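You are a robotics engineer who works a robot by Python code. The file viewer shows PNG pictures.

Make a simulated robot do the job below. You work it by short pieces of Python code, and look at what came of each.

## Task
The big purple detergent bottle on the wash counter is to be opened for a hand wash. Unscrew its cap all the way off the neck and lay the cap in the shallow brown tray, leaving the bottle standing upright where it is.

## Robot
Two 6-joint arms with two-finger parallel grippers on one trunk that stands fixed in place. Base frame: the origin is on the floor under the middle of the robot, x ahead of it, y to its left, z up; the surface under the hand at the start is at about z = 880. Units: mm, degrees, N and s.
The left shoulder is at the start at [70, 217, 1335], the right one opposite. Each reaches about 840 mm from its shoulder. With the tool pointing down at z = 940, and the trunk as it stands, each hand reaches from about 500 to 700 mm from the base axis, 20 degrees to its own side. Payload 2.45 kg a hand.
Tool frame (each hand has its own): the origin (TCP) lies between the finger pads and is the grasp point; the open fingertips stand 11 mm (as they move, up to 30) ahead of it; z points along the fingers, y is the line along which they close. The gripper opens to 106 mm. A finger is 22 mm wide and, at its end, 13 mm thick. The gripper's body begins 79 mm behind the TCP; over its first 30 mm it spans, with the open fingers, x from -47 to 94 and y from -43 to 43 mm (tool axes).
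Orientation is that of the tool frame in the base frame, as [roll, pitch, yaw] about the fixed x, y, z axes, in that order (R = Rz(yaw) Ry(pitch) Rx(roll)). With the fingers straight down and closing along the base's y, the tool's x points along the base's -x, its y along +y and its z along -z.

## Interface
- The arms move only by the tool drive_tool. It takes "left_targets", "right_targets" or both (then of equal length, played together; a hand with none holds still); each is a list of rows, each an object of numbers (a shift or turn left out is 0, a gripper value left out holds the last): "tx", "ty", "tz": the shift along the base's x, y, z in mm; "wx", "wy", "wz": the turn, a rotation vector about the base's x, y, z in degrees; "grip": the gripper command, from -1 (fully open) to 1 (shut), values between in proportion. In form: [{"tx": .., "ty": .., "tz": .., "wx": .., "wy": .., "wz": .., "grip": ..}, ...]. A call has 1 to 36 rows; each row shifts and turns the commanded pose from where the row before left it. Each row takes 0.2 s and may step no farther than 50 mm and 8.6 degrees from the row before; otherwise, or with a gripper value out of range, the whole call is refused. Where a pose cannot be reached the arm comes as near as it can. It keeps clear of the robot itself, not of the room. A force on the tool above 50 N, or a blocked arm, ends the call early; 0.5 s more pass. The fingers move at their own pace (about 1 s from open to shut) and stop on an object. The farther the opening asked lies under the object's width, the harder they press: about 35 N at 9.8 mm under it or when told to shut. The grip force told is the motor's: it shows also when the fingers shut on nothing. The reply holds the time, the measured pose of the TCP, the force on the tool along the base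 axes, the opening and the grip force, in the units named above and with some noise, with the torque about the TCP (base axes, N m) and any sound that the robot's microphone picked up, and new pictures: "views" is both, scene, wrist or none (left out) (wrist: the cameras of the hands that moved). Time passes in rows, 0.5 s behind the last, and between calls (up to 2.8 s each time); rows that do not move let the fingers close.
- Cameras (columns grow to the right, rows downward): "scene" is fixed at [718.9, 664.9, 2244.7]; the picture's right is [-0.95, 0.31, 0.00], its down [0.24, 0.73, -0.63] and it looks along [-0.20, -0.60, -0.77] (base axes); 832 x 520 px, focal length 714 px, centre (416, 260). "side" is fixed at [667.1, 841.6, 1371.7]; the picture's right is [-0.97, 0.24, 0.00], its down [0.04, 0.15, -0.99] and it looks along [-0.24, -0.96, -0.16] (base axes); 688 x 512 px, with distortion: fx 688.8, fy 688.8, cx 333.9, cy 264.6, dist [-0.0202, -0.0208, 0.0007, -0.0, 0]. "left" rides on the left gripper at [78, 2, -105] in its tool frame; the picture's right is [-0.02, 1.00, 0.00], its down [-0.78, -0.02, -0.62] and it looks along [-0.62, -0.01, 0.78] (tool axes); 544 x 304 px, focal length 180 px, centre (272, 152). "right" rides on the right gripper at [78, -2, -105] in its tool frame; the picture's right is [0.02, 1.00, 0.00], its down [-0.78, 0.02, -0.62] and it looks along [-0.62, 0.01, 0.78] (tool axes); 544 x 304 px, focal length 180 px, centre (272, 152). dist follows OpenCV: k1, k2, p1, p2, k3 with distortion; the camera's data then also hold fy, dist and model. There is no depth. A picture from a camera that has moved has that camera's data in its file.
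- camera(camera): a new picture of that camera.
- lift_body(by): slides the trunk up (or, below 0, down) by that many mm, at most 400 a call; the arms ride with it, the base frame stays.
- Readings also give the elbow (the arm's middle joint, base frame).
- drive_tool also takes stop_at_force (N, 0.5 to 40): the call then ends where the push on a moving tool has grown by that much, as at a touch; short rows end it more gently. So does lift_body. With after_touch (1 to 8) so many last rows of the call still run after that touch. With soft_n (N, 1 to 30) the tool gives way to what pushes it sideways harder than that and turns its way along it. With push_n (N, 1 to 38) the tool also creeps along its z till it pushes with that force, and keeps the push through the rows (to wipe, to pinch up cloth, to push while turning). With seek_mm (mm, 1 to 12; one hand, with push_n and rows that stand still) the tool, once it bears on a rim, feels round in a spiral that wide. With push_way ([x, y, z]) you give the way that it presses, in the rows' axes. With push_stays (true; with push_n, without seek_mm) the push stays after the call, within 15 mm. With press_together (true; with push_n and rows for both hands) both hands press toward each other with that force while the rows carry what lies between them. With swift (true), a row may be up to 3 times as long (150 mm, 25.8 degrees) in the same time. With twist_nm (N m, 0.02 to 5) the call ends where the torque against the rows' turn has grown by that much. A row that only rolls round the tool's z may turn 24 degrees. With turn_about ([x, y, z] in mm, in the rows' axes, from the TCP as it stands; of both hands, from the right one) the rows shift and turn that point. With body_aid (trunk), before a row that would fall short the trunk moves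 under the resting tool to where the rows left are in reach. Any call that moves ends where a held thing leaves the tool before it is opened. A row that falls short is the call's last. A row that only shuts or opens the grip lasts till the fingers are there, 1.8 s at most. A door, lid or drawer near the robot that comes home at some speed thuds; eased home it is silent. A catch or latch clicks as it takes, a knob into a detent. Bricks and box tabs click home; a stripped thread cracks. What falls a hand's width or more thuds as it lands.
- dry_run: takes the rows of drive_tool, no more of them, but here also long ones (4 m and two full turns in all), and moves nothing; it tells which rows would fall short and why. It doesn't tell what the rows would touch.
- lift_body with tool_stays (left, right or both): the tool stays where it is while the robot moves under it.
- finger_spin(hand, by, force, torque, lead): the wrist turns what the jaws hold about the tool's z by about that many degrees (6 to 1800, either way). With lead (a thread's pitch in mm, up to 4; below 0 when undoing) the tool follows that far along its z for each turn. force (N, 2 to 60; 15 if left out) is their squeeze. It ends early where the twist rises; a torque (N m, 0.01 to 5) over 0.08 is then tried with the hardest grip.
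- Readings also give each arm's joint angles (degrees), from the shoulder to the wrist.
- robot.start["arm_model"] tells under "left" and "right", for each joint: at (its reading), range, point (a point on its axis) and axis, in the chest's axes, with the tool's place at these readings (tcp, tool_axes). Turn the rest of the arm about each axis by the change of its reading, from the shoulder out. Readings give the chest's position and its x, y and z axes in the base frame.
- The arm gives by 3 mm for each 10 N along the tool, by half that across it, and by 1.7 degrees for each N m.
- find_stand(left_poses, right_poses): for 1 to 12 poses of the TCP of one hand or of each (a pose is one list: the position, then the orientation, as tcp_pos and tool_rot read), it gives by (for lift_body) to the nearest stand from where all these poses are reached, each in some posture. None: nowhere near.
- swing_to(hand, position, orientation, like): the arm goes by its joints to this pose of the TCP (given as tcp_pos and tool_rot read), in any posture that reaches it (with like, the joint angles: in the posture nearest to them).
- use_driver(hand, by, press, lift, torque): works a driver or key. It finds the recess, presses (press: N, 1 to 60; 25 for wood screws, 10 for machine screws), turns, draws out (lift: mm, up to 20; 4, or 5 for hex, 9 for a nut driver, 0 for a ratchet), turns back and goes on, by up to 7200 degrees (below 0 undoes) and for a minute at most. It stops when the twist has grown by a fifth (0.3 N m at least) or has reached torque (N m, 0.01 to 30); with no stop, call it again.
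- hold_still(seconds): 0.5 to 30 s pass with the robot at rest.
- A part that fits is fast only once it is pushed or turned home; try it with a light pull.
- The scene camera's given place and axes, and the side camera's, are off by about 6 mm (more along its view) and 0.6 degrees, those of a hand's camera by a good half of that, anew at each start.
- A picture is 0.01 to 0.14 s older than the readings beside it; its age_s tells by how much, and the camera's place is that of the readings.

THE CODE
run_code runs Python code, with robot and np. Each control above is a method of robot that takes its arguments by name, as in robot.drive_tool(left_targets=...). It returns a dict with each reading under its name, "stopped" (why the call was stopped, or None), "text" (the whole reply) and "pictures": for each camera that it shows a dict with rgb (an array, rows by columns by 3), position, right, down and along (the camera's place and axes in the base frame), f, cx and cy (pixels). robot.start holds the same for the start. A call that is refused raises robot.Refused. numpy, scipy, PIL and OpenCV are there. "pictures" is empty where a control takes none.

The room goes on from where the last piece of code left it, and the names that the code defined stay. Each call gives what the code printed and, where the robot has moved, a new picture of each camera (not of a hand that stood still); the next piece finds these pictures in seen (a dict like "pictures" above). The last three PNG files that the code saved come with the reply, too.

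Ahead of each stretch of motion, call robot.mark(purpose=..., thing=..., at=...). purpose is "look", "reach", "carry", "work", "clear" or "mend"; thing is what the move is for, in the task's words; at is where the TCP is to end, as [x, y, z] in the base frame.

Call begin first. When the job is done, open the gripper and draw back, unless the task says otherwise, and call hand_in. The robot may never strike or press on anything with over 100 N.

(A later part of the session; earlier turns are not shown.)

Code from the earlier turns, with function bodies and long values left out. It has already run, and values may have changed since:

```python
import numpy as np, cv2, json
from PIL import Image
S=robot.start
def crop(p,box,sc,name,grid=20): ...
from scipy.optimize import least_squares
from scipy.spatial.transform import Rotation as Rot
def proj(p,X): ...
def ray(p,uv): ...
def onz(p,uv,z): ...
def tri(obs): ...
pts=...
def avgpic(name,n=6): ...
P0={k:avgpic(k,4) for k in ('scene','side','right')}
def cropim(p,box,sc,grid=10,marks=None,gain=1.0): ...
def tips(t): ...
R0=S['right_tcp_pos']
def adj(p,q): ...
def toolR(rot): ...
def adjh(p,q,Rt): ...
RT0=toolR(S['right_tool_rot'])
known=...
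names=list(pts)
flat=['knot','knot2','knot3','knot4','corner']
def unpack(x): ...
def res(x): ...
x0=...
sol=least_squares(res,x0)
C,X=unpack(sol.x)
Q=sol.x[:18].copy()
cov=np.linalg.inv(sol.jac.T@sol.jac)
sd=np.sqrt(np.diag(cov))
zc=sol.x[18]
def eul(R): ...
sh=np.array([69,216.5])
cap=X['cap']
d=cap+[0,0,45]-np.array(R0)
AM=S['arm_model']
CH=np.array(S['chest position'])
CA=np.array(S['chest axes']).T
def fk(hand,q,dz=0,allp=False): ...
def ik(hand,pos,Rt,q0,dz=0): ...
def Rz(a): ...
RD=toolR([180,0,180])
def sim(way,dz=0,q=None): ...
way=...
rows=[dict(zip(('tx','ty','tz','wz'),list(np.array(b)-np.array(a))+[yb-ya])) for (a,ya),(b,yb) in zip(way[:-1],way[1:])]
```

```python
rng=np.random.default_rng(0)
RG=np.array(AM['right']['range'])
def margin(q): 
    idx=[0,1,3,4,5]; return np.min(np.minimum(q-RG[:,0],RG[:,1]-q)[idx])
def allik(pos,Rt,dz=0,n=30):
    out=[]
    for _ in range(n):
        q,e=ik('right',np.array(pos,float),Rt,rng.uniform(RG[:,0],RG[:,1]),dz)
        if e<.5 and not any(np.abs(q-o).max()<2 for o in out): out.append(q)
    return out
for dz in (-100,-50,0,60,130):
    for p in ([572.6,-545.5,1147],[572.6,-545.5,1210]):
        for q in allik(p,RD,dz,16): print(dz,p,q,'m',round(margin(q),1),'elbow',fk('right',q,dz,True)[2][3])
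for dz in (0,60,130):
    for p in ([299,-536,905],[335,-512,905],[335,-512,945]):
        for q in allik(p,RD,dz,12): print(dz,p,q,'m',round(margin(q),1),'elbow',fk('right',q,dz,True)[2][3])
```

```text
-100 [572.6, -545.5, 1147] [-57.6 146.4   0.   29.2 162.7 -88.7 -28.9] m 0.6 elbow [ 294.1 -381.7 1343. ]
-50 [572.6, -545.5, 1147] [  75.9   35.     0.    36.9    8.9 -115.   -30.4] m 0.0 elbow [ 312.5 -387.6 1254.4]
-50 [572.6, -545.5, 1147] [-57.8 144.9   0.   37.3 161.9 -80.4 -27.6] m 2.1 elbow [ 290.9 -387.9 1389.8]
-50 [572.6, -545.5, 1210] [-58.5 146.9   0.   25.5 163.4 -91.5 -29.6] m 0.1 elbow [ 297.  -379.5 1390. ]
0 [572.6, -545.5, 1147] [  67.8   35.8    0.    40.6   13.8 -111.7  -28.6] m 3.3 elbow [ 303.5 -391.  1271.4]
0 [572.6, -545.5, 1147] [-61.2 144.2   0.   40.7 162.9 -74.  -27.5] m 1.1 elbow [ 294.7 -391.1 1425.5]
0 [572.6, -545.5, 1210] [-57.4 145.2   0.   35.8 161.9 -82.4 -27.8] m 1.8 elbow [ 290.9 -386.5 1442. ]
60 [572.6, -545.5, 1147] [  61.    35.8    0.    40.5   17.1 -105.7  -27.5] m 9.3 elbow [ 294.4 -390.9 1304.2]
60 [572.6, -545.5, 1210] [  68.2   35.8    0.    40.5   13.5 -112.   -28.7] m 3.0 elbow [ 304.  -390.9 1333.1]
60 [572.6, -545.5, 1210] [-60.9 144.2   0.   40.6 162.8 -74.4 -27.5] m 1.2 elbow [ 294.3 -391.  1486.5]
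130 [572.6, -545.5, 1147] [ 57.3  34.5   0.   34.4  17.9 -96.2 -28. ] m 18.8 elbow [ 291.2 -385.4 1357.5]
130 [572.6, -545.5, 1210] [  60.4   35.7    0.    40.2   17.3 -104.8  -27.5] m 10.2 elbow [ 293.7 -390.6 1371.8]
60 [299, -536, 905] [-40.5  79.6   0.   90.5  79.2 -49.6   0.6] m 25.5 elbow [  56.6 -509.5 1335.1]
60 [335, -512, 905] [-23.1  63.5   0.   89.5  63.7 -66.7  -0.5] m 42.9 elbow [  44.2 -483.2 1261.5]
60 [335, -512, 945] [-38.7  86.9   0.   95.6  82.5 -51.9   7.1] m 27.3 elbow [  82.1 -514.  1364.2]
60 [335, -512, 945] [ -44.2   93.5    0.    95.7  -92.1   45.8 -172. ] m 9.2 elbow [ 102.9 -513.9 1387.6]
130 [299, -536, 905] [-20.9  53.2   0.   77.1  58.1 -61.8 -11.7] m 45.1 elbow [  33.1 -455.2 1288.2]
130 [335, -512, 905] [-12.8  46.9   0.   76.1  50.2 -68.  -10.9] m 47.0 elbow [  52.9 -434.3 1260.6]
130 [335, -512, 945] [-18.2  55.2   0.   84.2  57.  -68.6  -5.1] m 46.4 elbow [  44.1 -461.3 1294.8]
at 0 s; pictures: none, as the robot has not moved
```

```python
DZ=120
pre=np.array([572.6,-545.5,1235]); YAW=-170
qg,e=ik('right',pre,Rz(YAW)@RD,[60,35,0,40,17,-105,140],DZ); print(qg,e)
q0=np.array(S['right_joint angles'])
for s in np.linspace(0,1,9):
    p,R,ps=fk('right',q0*(1-s)+qg*s,DZ,True); print(round(s,2),p,np.round(R[:,2]*100),'wrist',ps[5],'elbow',ps[3])
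sim([(pre,0),([572.6,-545.5,1205],0),([490,-500,1190],0),([410,-485,1090],0),([320,-522,960],0),([302,-534,915],0)],DZ,qg*[1,1,1,1,1,1,0])
# obstacles
print('machine top front-left',tri([(C['scene'],np.array((277,82))),(C['side'],np.array((202,228)))]))
print('drum latch top',onz(C['scene'],(147,133),1240),'drum centre',onz(C['scene'],(140,96),1240),'drum right',onz(C['scene'],(205,88),1240), proj(C['side'],onz(C['scene'],(205,88),1240)))
print('jug',tri([(C['scene'],np.array((499,187))),(C['side'],np.array((446,375)))]))
```

```text
[  63.9   35.9    0.    41.    15.8 -108.7  142.1] 6.226381530321765e-13
0.0 [ 362.6 -443.7 1427.7] [   0.   -0. -100.] wrist [ 362.4 -443.7 1644.7] elbow [  71.1 -509.  1519.2]
0.12 [ 399.2 -492.5 1431.1] [ 15.   1. -99.] wrist [ 366.3 -493.8 1645.6] elbow [  87.  -514.1 1483. ]
0.25 [ 429.  -538.8 1423.9] [ 25.   0. -97.] wrist [ 374.1 -539.4 1633.8] elbow [ 108.9 -513.2 1449.9]
0.38 [ 454.7 -577.3 1404.4] [ 30.  -0. -95.] wrist [ 388.7 -576.8 1611.1] elbow [ 136.  -506.3 1421.4]
0.5 [ 478.8 -603.1 1374.1] [ 31.  -0. -95.] wrist [ 411.6 -602.5 1580.4] elbow [ 166.9 -493.6 1398.5]
0.62 [ 503.  -612.8 1336.8] [ 28.   0. -96.] wrist [ 443.2 -613.7 1545.4] elbow [ 200.2 -475.4 1382.1]
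0.75 [ 527.5 -605.3 1297.8] [ 21.   1. -98.] wrist [ 482.4 -608.4 1510.1] elbow [ 234.4 -452.  1372.8]
0.88 [ 551.2 -581.8 1262.4] [ 11.   2. -99.] wrist [ 526.8 -585.6 1478. ] elbow [ 267.6 -423.8 1370.8]
1.0 [ 572.6 -545.5 1235. ] [   0.    0. -100.] wrist [ 572.7 -545.5 1452. ] elbow [ 298.3 -391.4 1375.7]
[ 572.6 -545.5 1220. ] 0.0 [  62.3   35.9    0.    40.9   16.6 -107.1  -27.6] 0.0 elbow [ 296.1 -391.3 1369.2]
[ 572.6 -545.5 1205. ] 0 [  60.9   35.8    0.    40.4   17.2 -105.4  -27.5] 0.0 elbow [ 294.2 -390.8 1363.5]
[ 531.3 -522.8 1197.5] 0.0 [  43.4   41.4    0.    64.6   31.4 -112.7  -17.9] 0.0 elbow [ 243.7 -413.6 1313.3]
[ 490. -500. 1190.] 0 [  29.3   48.8    0.    81.2   45.6 -113.3   -7.2] 0.0 elbow [ 190.6 -440.7 1298.7]
[ 450.  -492.5 1140. ] 0.0 [  12.1   57.5    0.    90.    57.5 -102.1    0. ] 0.0 elbow [ 131.3 -467.8 1305. ]
[ 410 -485 1090] 0 [ -5.4  66.7   0.   96.2  66.2 -87.1   5.7] 0.0 elbow [  87.5 -490.1 1335.1]
[ 365.  -503.5 1025. ] 0.0 [-21.4  72.5   0.   94.7  70.8 -70.1   4.8] 0.0 elbow [  63.9 -500.6 1361. ]
[ 320 -522  960] 0 [-27.7  67.    0.   89.2  67.4 -62.   -0.8] 0.0 elbow [  41.1 -490.8 1338.6]
[ 311.  -528.   937.5] 0.0 [-25.8  62.    0.   85.5  64.  -62.2  -4.5] 0.0 elbow [  34.9 -479.6 1316.5]
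[ 302 -534  915] 0 [-23.9  57.6   0.   81.3  61.3 -61.7  -8.4] 0.0 elbow [  31.6 -468.1 1297.4]
machine top front-left (array([ 587. , -730. , 1208.6]), [array([-0.7,  0.1]), array([ 0.7, -0.1])])
drum latch top [ 883.  -603.8 1240. ] drum centre [ 886.2 -733.6 1240. ] drum right [ 746.2 -717.  1240. ] [[128.4 216.4]]
jug (array([  72.8, -540.7,  881.9]), [array([ 0.3, -0.1]), array([-0.3,  0. ])])
at 0 s; pictures: none, as the robot has not moved
```

```python
pre=np.array([572.6,-545.5,1230.])
robot.mark(purpose="reach",thing="cap of the purple detergent bottle",at=pre.tolist())
r=robot.lift_body(by=120); print(r['stopped'],r['right_tcp_pos'],r['chest position'])
r=robot.swing_to(hand='right',position=pre.tolist(),orientation=eul(Rz(YAW)@RD),like=qg.tolist())
print(r['text'])
```

```text
None [365.6, -444.1, 1425.7] [3.0, -1.2, 1454.8]
clock: 5.9
left_tcp_pos: [401.8, 336.3, 1425.0]
left_tool_rot: [180.0, -0.1, 180.0]
left_contact_force: [0.4, 0.6, 0.1]
left_ft_torque: [0.01, 0.03, 0.02]
left_gripper_width: 105.9
left_finger_force: 0.0
left_joint angles: [3.9, 143.8, 0.0, 111.9, 142.6, -76.2, 13.1]
left_elbow: [80.6, 393.9, 1696.7]
right_tcp_pos: [573.1, -544.8, 1229.9]
right_tool_rot: [179.9, 0.0, 9.9]
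right_contact_force: [0.0, -0.8, -0.5]
right_ft_torque: [0.0, 0.01, 0.02]
right_gripper_width: 105.9
right_finger_force: 0.1
right_joint angles: [61.2, 36.7, 0.0, 44.5, 17.9, -109.5, 143.1]
right_elbow: [294.5, -394.9, 1367.9]
trunk travel left (down, up): [-928.0, 12.0]
chest position: [4.6, -0.7, 1455.9]
chest axes: [[1.0, 0.0, -0.0027], [0.0, 1.0, 0.0005], [0.0027, -0.0005, 1.0]]
at 6 s; pictures: scene, right, left, side
```

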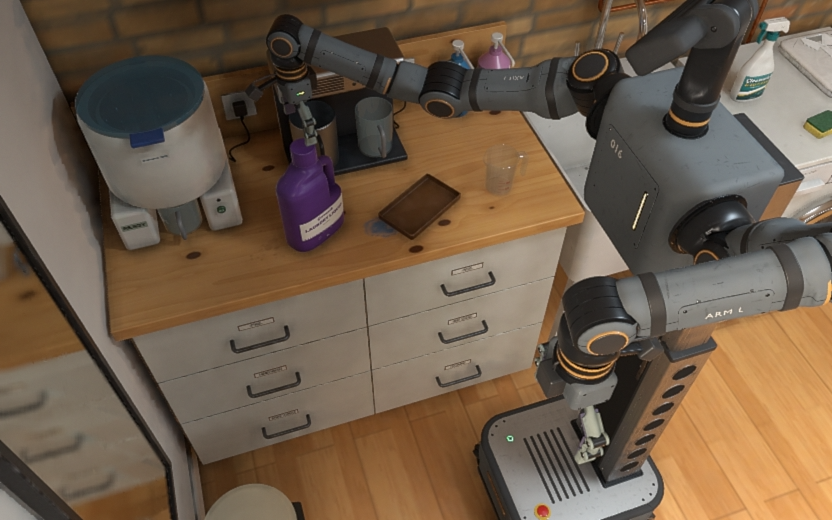

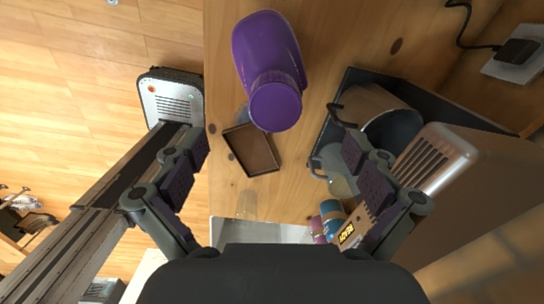

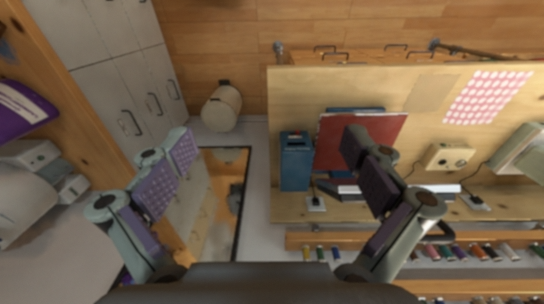

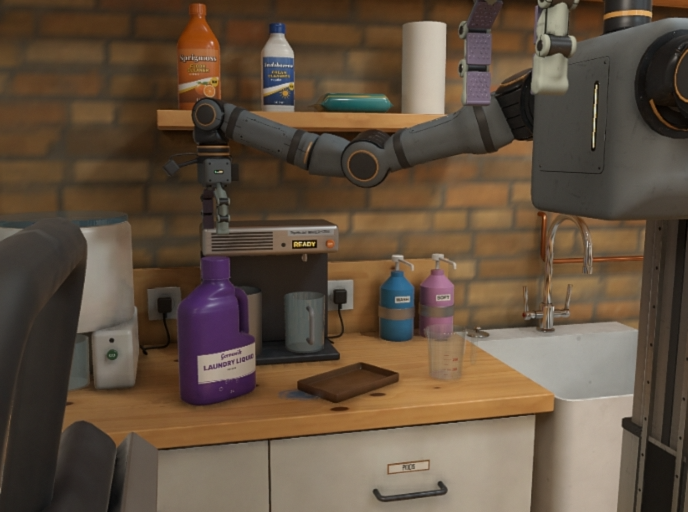

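```python
P1={k:avgpic(k,4) for k in ('scene','side','right')}
r1=r; RT1=toolR(r['right_tool_rot'])
H1=adjh(P1['right'],Q[12:18],RT1)
def circ(c,rad,n=36): 
    a=np.linspace(0,2*np.pi,n,endpoint=False); return np.array(c)+rad*np.c_[np.cos(a),np.sin(a),0*a]
mk=np.vstack([circ(cap,28.3)]+[X[n] for n in names])
Image.fromarray(cropim(H1,(190,0,420,190),5,marks=proj(H1,mk),gain=1.3)).save('a.png')
def tipsR(t,R,w=106,a=11): return [np.array(t)+R@[sx*11,sy*w/2,a] for sx in(-1,1) for sy in(-1,1)]
sd1=adj(P1['side'],Q[6:12]); sc1=adj(P1['scene'],Q[:6])
mk=np.vstack([circ(cap,28.3,18),circ(cap-[0,0,39],28.3,18),tipsR(r['right_tcp_pos'],RT1)])
Image.fromarray(np.hstack([cropim(sd1,(180,190,255,300),8,marks=proj(sd1,mk),gain=1.5),cropim(sc1,(265,85,340,195),8,marks=proj(sc1,mk),gain=1.5)])).save('b.png')
```

```text
at 6 s; pictures: a.png, b.png
```

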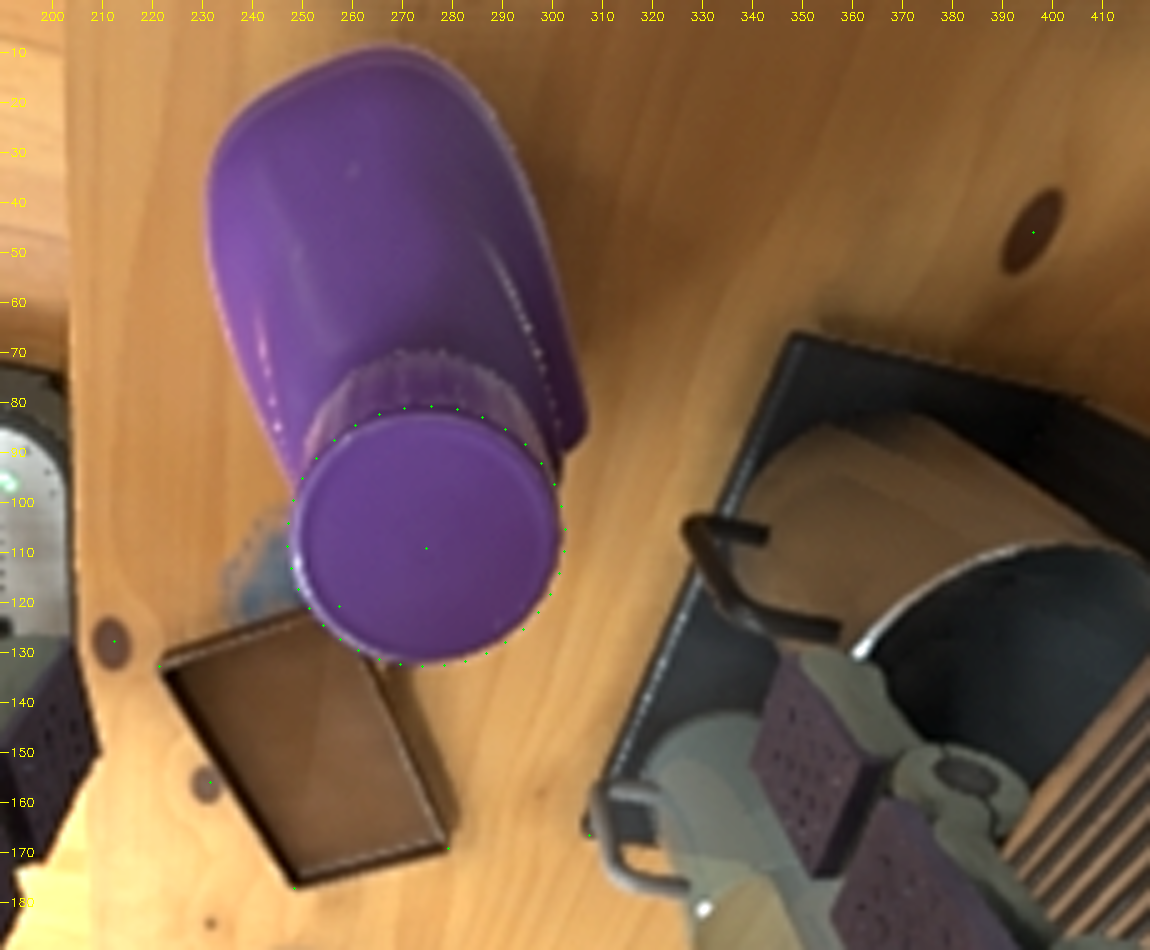

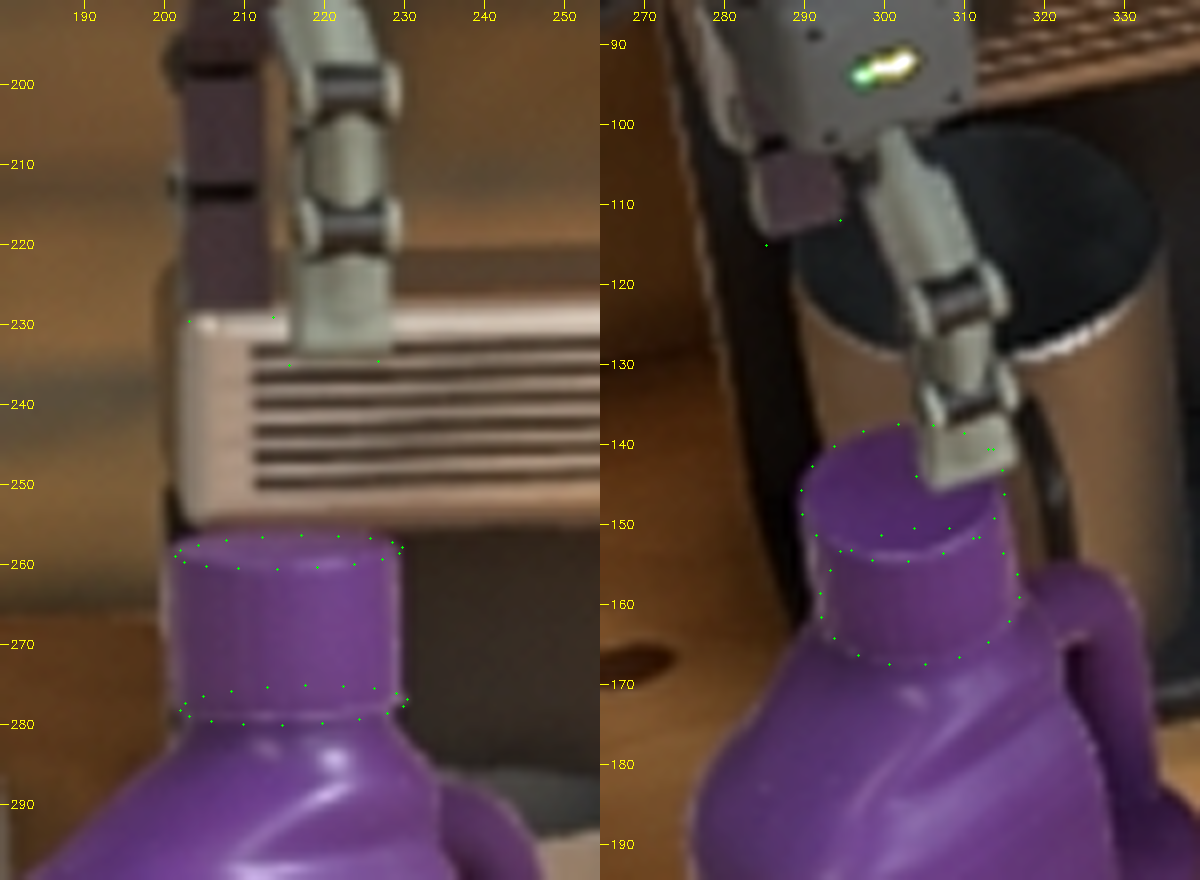

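```python
def brief(r):
    print({k:r.get(k) for k in ('stopped','clock','right_tcp_pos','right_tool_rot','right_contact_force','right_ft_torque','right_gripper_width','right_finger_force','right_joint angles')})
    for l in r['text'].split('\n'):
        if not l.startswith(('left_','right_','chest','trunk','clock')): print('  >',l)
def ease(n):
    s=(1-np.cos(np.linspace(0,np.pi,n+1)))/2; return np.diff(s)
def gw(w): return 1-2*w/106
G=np.array([572.6,-545.5,1156.])
robot.mark(purpose="reach",thing="cap of the purple detergent bottle",at=G.tolist())
d=G-np.array(r1['right_tcp_pos']); d[:2]*=.7
rows=[dict(tx=d[0]*e,ty=d[1]*e,tz=d[2]*e,grip=gw(74)) for e in ease(6)]+[dict(),dict(grip=1),dict(),dict()]
r=robot.drive_tool(right_targets=rows); brief(r)
P2={k:avgpic(k,3) for k in ('scene','side','right')}
Image.fromarray(np.hstack([cropim(P2['side'],(165,190,275,410),4,gain=1.5),cropim(P2['right'],(162,20,382,240),4,gain=1.3)])).save('a.png')
```

```text
{'stopped': None, 'clock': 8.9, 'right_tcp_pos': [572.3, -545.5, 1156.5], 'right_tool_rot': [-180.0, 0.1, 10.0], 'right_contact_force': [-0.8, 0.8, -0.2], 'right_ft_torque': [0.01, -0.1, -0.06], 'right_gripper_width': 57.2, 'right_finger_force': 34.3, 'right_joint angles': [55.6, 35.8, 0.0, 40.3, 19.8, -100.6, 143.1]}
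  > right joints allow a turn about the tool's z of: [30.0, -310.0]
at 9 s; pictures: scene, right, side, a.png
```

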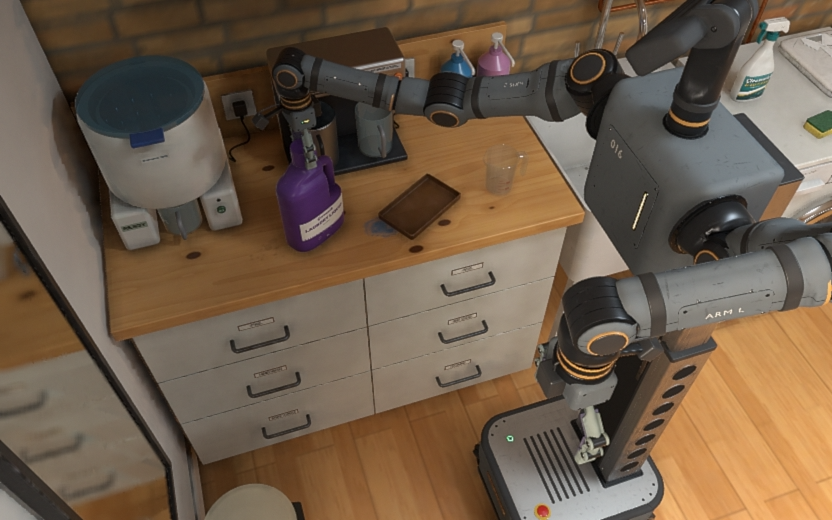

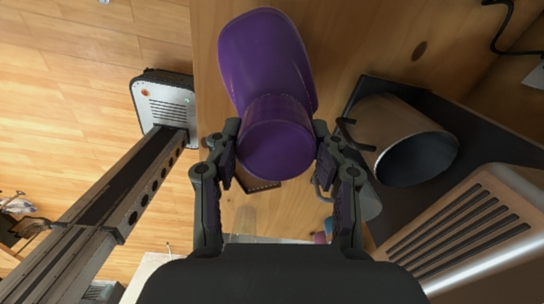

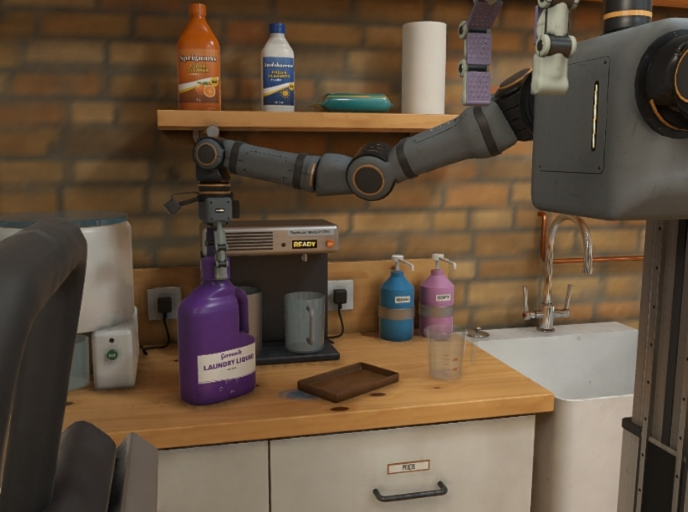

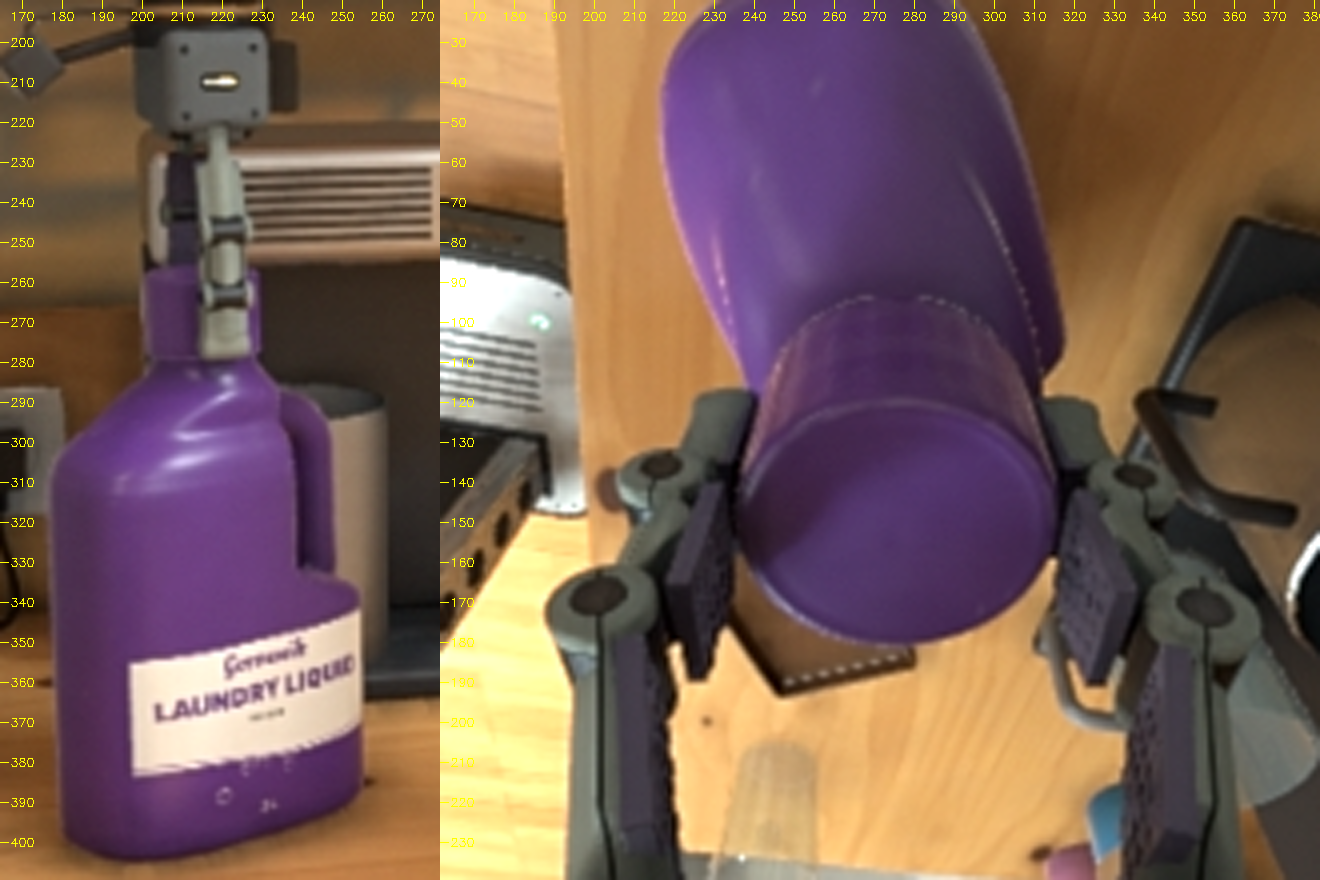

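```python
robot.mark(purpose="work",thing="cap of the purple detergent bottle",at=G.tolist())
rows=[dict()]*3+[dict(wz=a) for a in (2,3,3,3,3,2)]
r=robot.drive_tool(right_targets=rows,push_n=22); brief(r)
def cmp(name='a.png'):
    Pn={k:avgpic(k,3) for k in ('scene','side','right')}
    top=np.hstack([cropim(P0['side'],(165,230,275,410),4,gain=1.5),cropim(Pn['side'],(165,230,275,410),4,gain=1.5)])
    bot=np.hstack([cropim(P0['scene'],(255,130,365,260),4,gain=1.5),cropim(Pn['scene'],(255,130,365,260),4,gain=1.5)])
    Image.fromarray(np.vstack([top,bot])).save(name)
    for k,b in (('side',(192,340,252,388)),('scene',(296,195,345,243))):
        f=lambda p:cv2.cvtColor(p['rgb'][b[1]:b[3],b[0]:b[2]],cv2.COLOR_RGB2GRAY).astype(np.float32)
        try:
            cc,W=cv2.findTransformECC(f(P0[k]),f(Pn[k]),np.eye(2,3,dtype=np.float32),cv2.MOTION_TRANSLATION)
            print(k,'label shift px',np.round(W[:,2].astype(float),2).tolist(),round(cc,3))
        except cv2.error: print(k,'no match')
    return Pn
P3=cmp()
```

```text
{'stopped': None, 'clock': 11.3, 'right_tcp_pos': [571.8, -542.5, 1155.6], 'right_tool_rot': [179.8, -0.6, 24.9], 'right_contact_force': [0.8, 0.6, 20.9], 'right_ft_torque': [0.14, 0.02, -0.65], 'right_gripper_width': 57.2, 'right_finger_force': 35.2, 'right_joint angles': [56.0, 35.6, 0.0, 39.0, 19.6, -99.2, 128.0]}
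  > right joints allow a turn about the tool's z of: [40.0, -290.0]
side label shift px [6.97, -1.04] 0.913
scene label shift px [-1.46, 3.03] 0.748
at 11 s; pictures: scene, right, left, side, a.png
```

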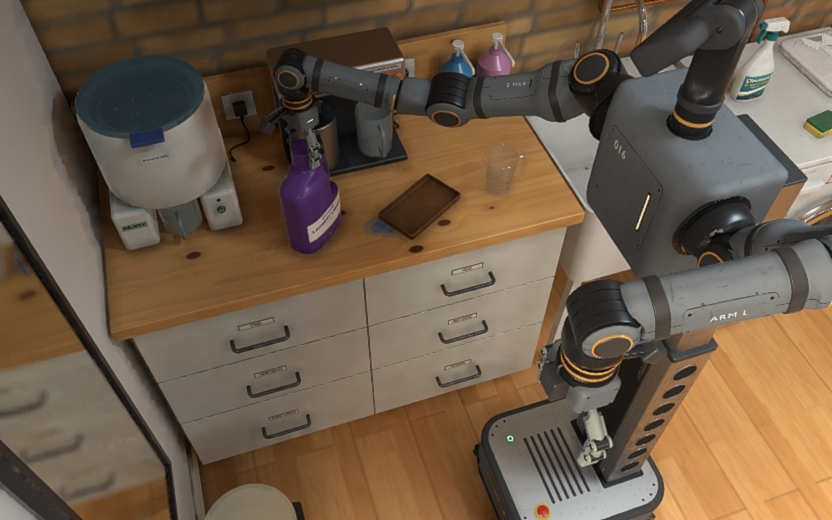

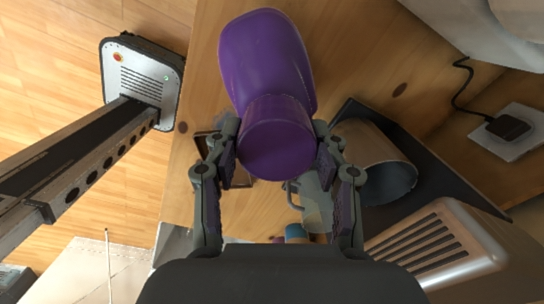

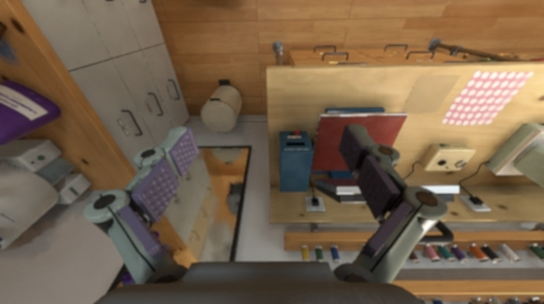

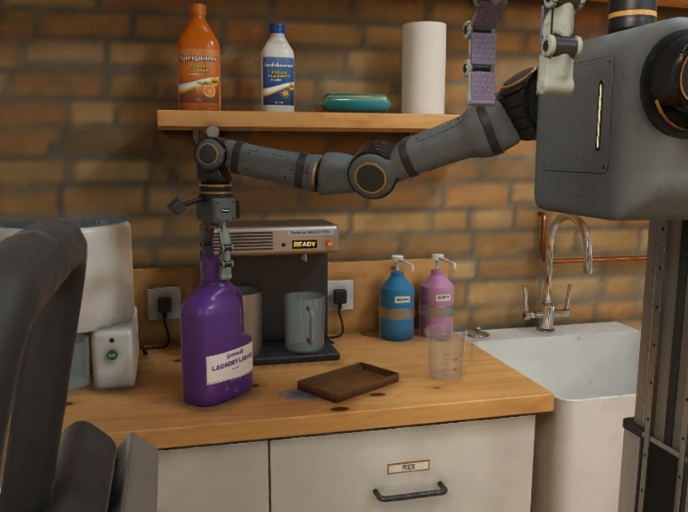

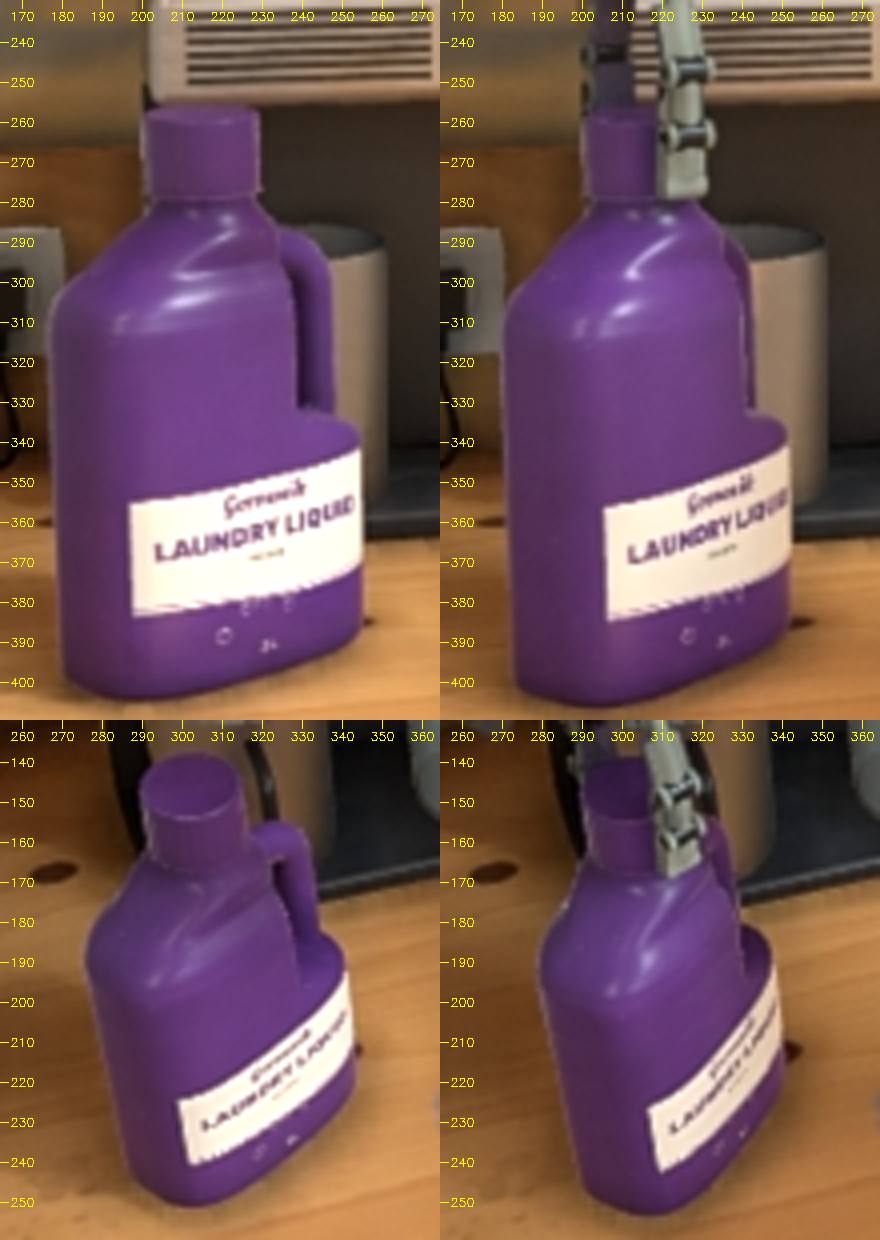

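```python
robot.mark(purpose="work",thing="cap of the purple detergent bottle",at=G.tolist())
rows=[dict()]*4+[dict(wz=a) for a in (3,3)]
r=robot.drive_tool(right_targets=rows,push_n=38); brief(r); print(r['chest position'],r['chest axes'])
P4=cmp()
Image.fromarray(np.hstack([cropim(p['right'],(190,0,370,200),3,gain=1.4) for p in (P2,P3,P4)])).save('b.png')
```

```text
{'stopped': None, 'clock': 13.0, 'right_tcp_pos': [571.6, -542.7, 1155.3], 'right_tool_rot': [179.3, -0.8, 30.3], 'right_contact_force': [-0.9, -0.7, 37.8], 'right_ft_torque': [0.08, 0.01, -0.75], 'right_gripper_width': 57.2, 'right_finger_force': 34.9, 'right_joint angles': [56.8, 35.4, 0.0, 37.3, 19.1, -98.0, 122.0]}
  > right joints allow a turn about the tool's z of: [50.0, -290.0]
[-2.6, 4.7, 1455.3] [[1.0, 0.0, 0.0022], [0.0, 1.0, -0.004], [-0.0022, 0.004, 1.0]]
side label shift px [6.97, -1.0] 0.906
scene label shift px [-1.55, 3.15] 0.744
at 13 s; pictures: scene, right, side, a.png, b.png
```

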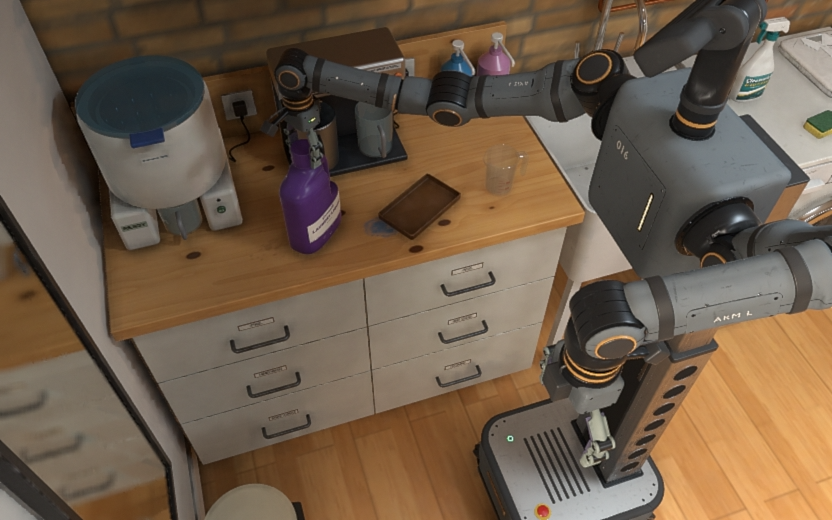

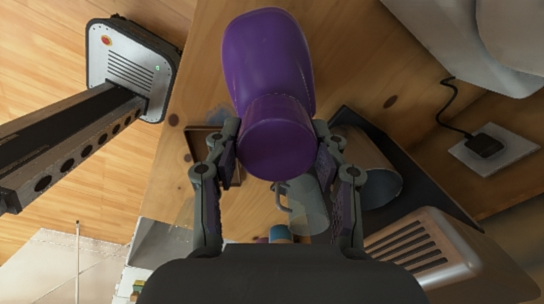

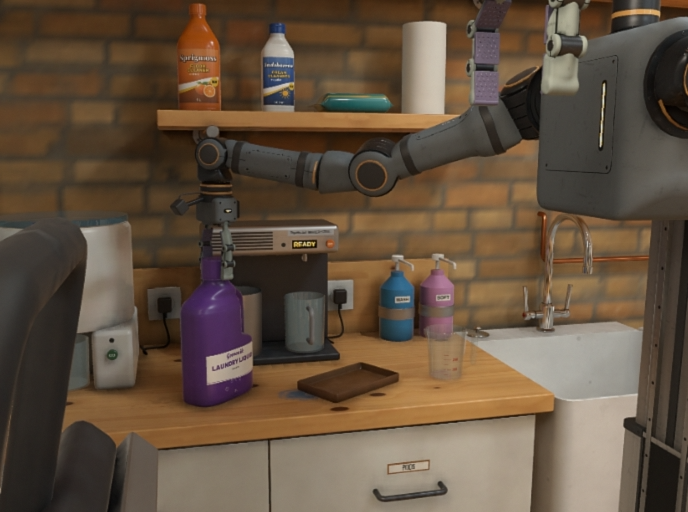

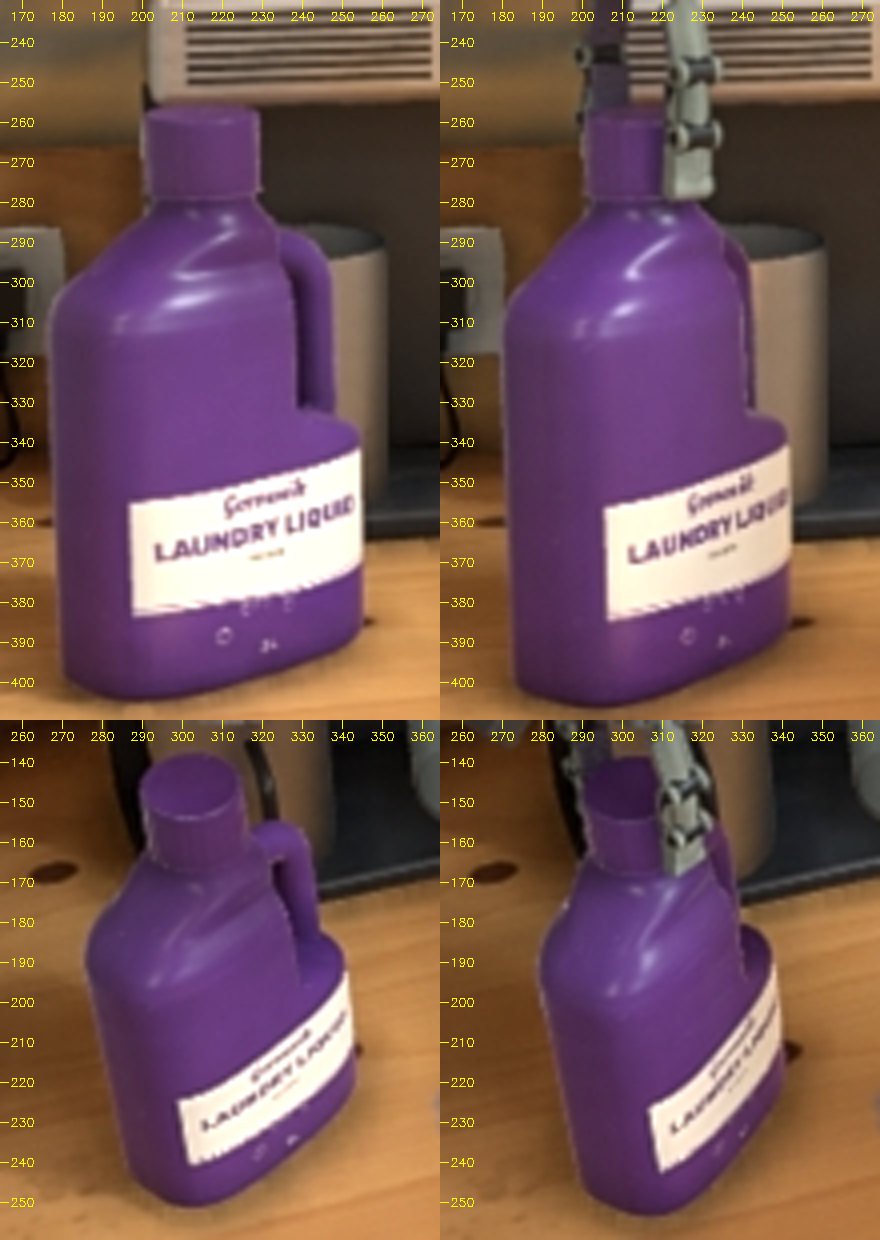

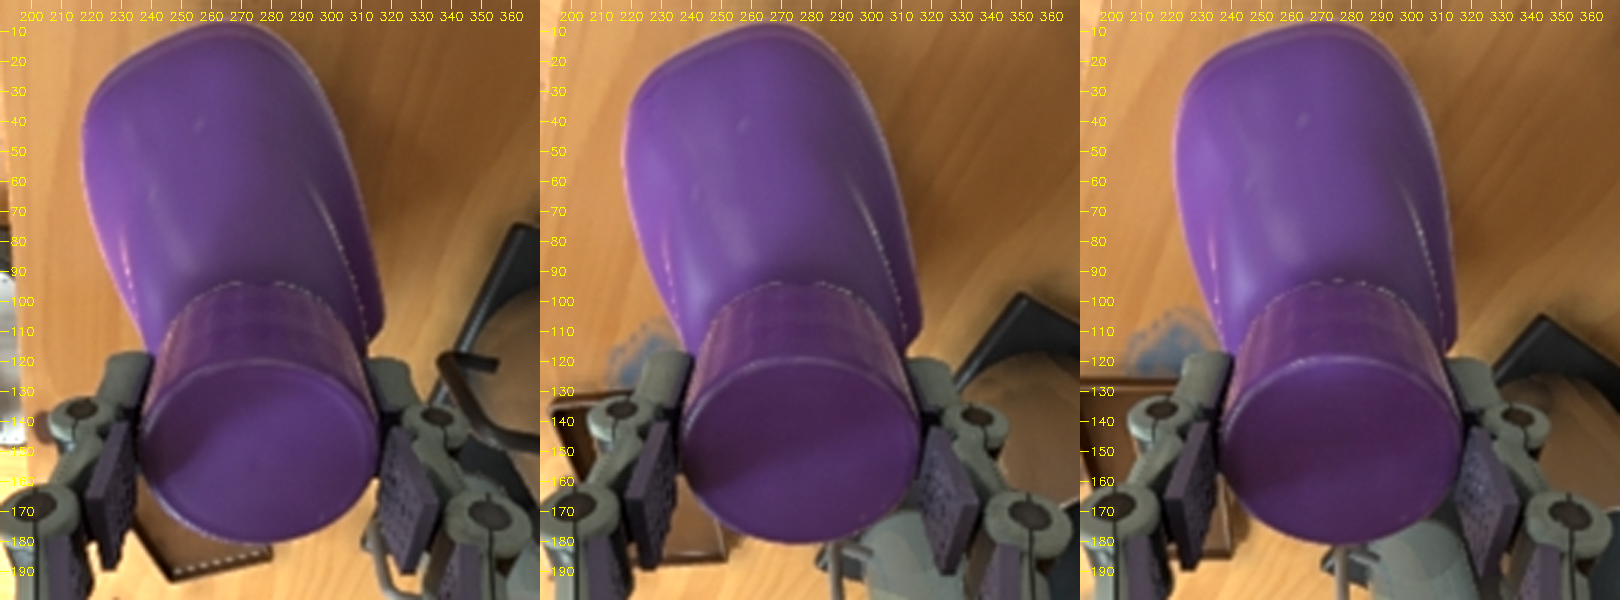

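```python
rows=[dict(wz=a) for a in (4,6,8,8,8,8)]
r=robot.drive_tool(right_targets=rows,push_n=38,twist_nm=0.35); brief(r)
P5=cmp()
```

```text
{'stopped': None, 'clock': 14.9, 'right_tcp_pos': [574.0, -544.5, 1155.5], 'right_tool_rot': [178.9, -0.2, 73.7], 'right_contact_force': [2.3, -5.2, 37.6], 'right_ft_torque': [0.16, 0.09, -0.13], 'right_gripper_width': 57.2, 'right_finger_force': 35.3, 'right_joint angles': [56.9, 35.4, 0.0, 37.4, 19.1, -98.0, 78.6]}
  > right joints allow a turn about the tool's z of: [90.0, -250.0]
side label shift px [6.94, -0.93] 0.898
scene label shift px [-1.22, 2.99] 0.735
at 15 s; pictures: scene, right, side, a.png
```

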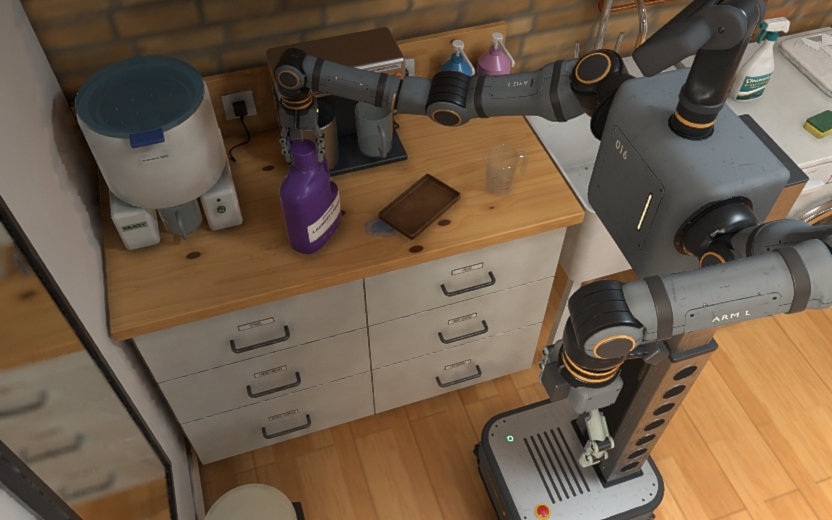

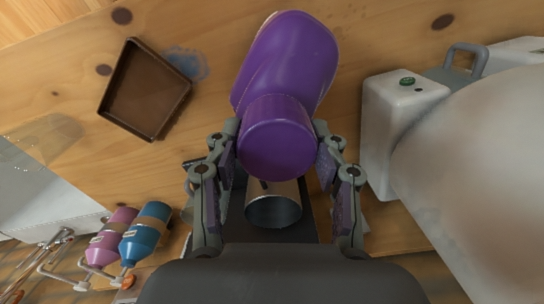

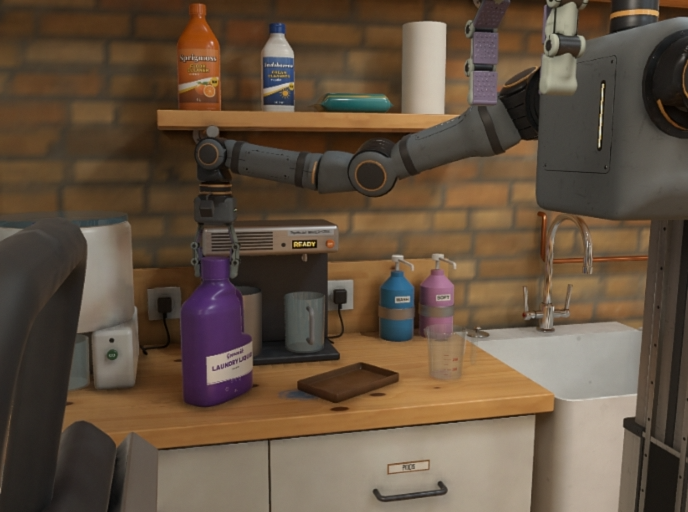

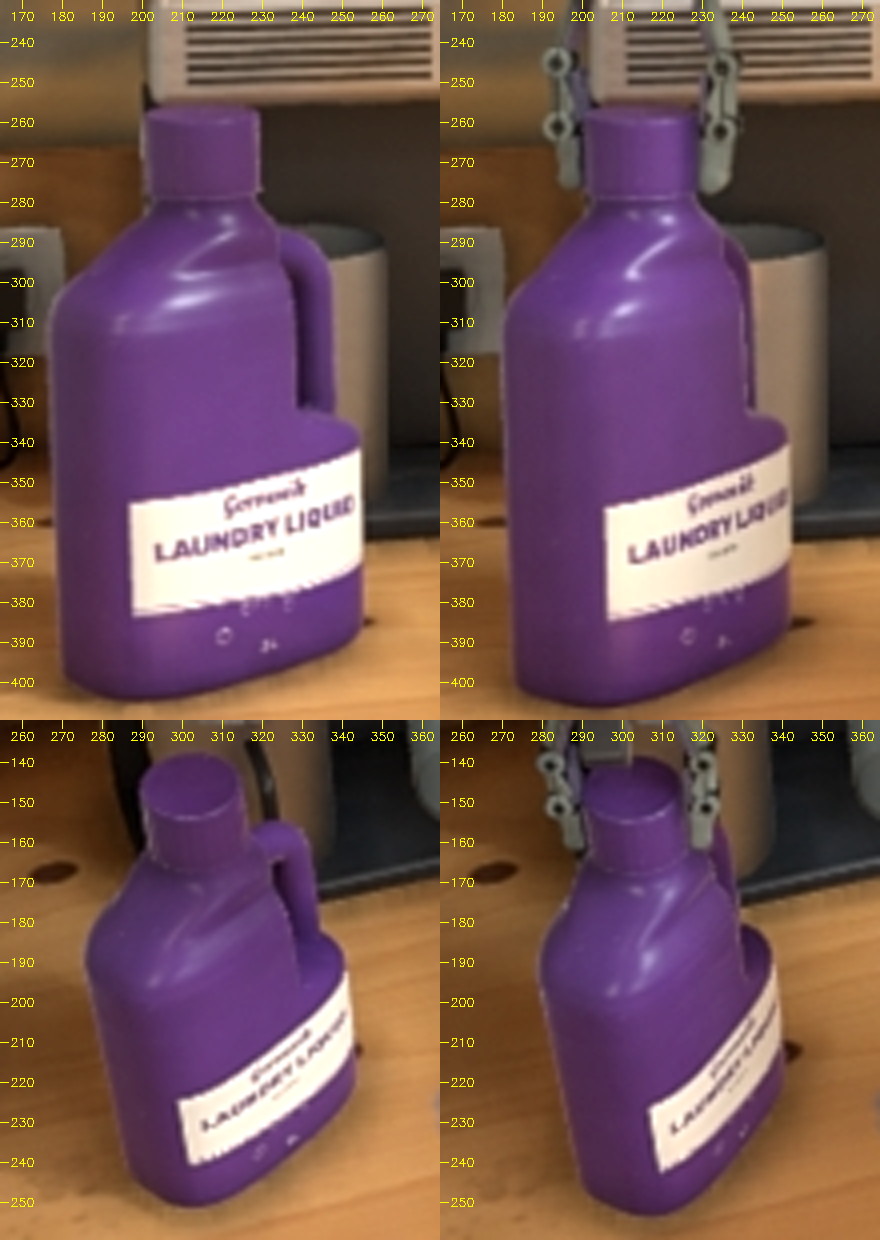

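```python
rows=[dict(wz=a) for a in [12,18]+[22]*9+[12]]
r=robot.drive_tool(right_targets=rows,push_n=3,twist_nm=0.5); brief(r)
P6=cmp()
```

```text
{'stopped': None, 'clock': 18.0, 'right_tcp_pos': [573.5, -542.7, 1159.4], 'right_tool_rot': [179.9, 0.0, -45.9], 'right_contact_force': [0.4, 4.4, 4.4], 'right_ft_torque': [-0.01, 0.03, 0.01], 'right_gripper_width': 57.2, 'right_finger_force': 34.7, 'right_joint angles': [55.6, 35.6, 0.0, 40.6, 19.6, -100.7, -160.8]}
  > right joints allow a turn about the tool's z of: [330.0, -10.0]
side label shift px [7.12, -1.41] 0.916
scene label shift px [-1.23, 2.59] 0.74
at 18 s; pictures: scene, right, left, side, a.png
```

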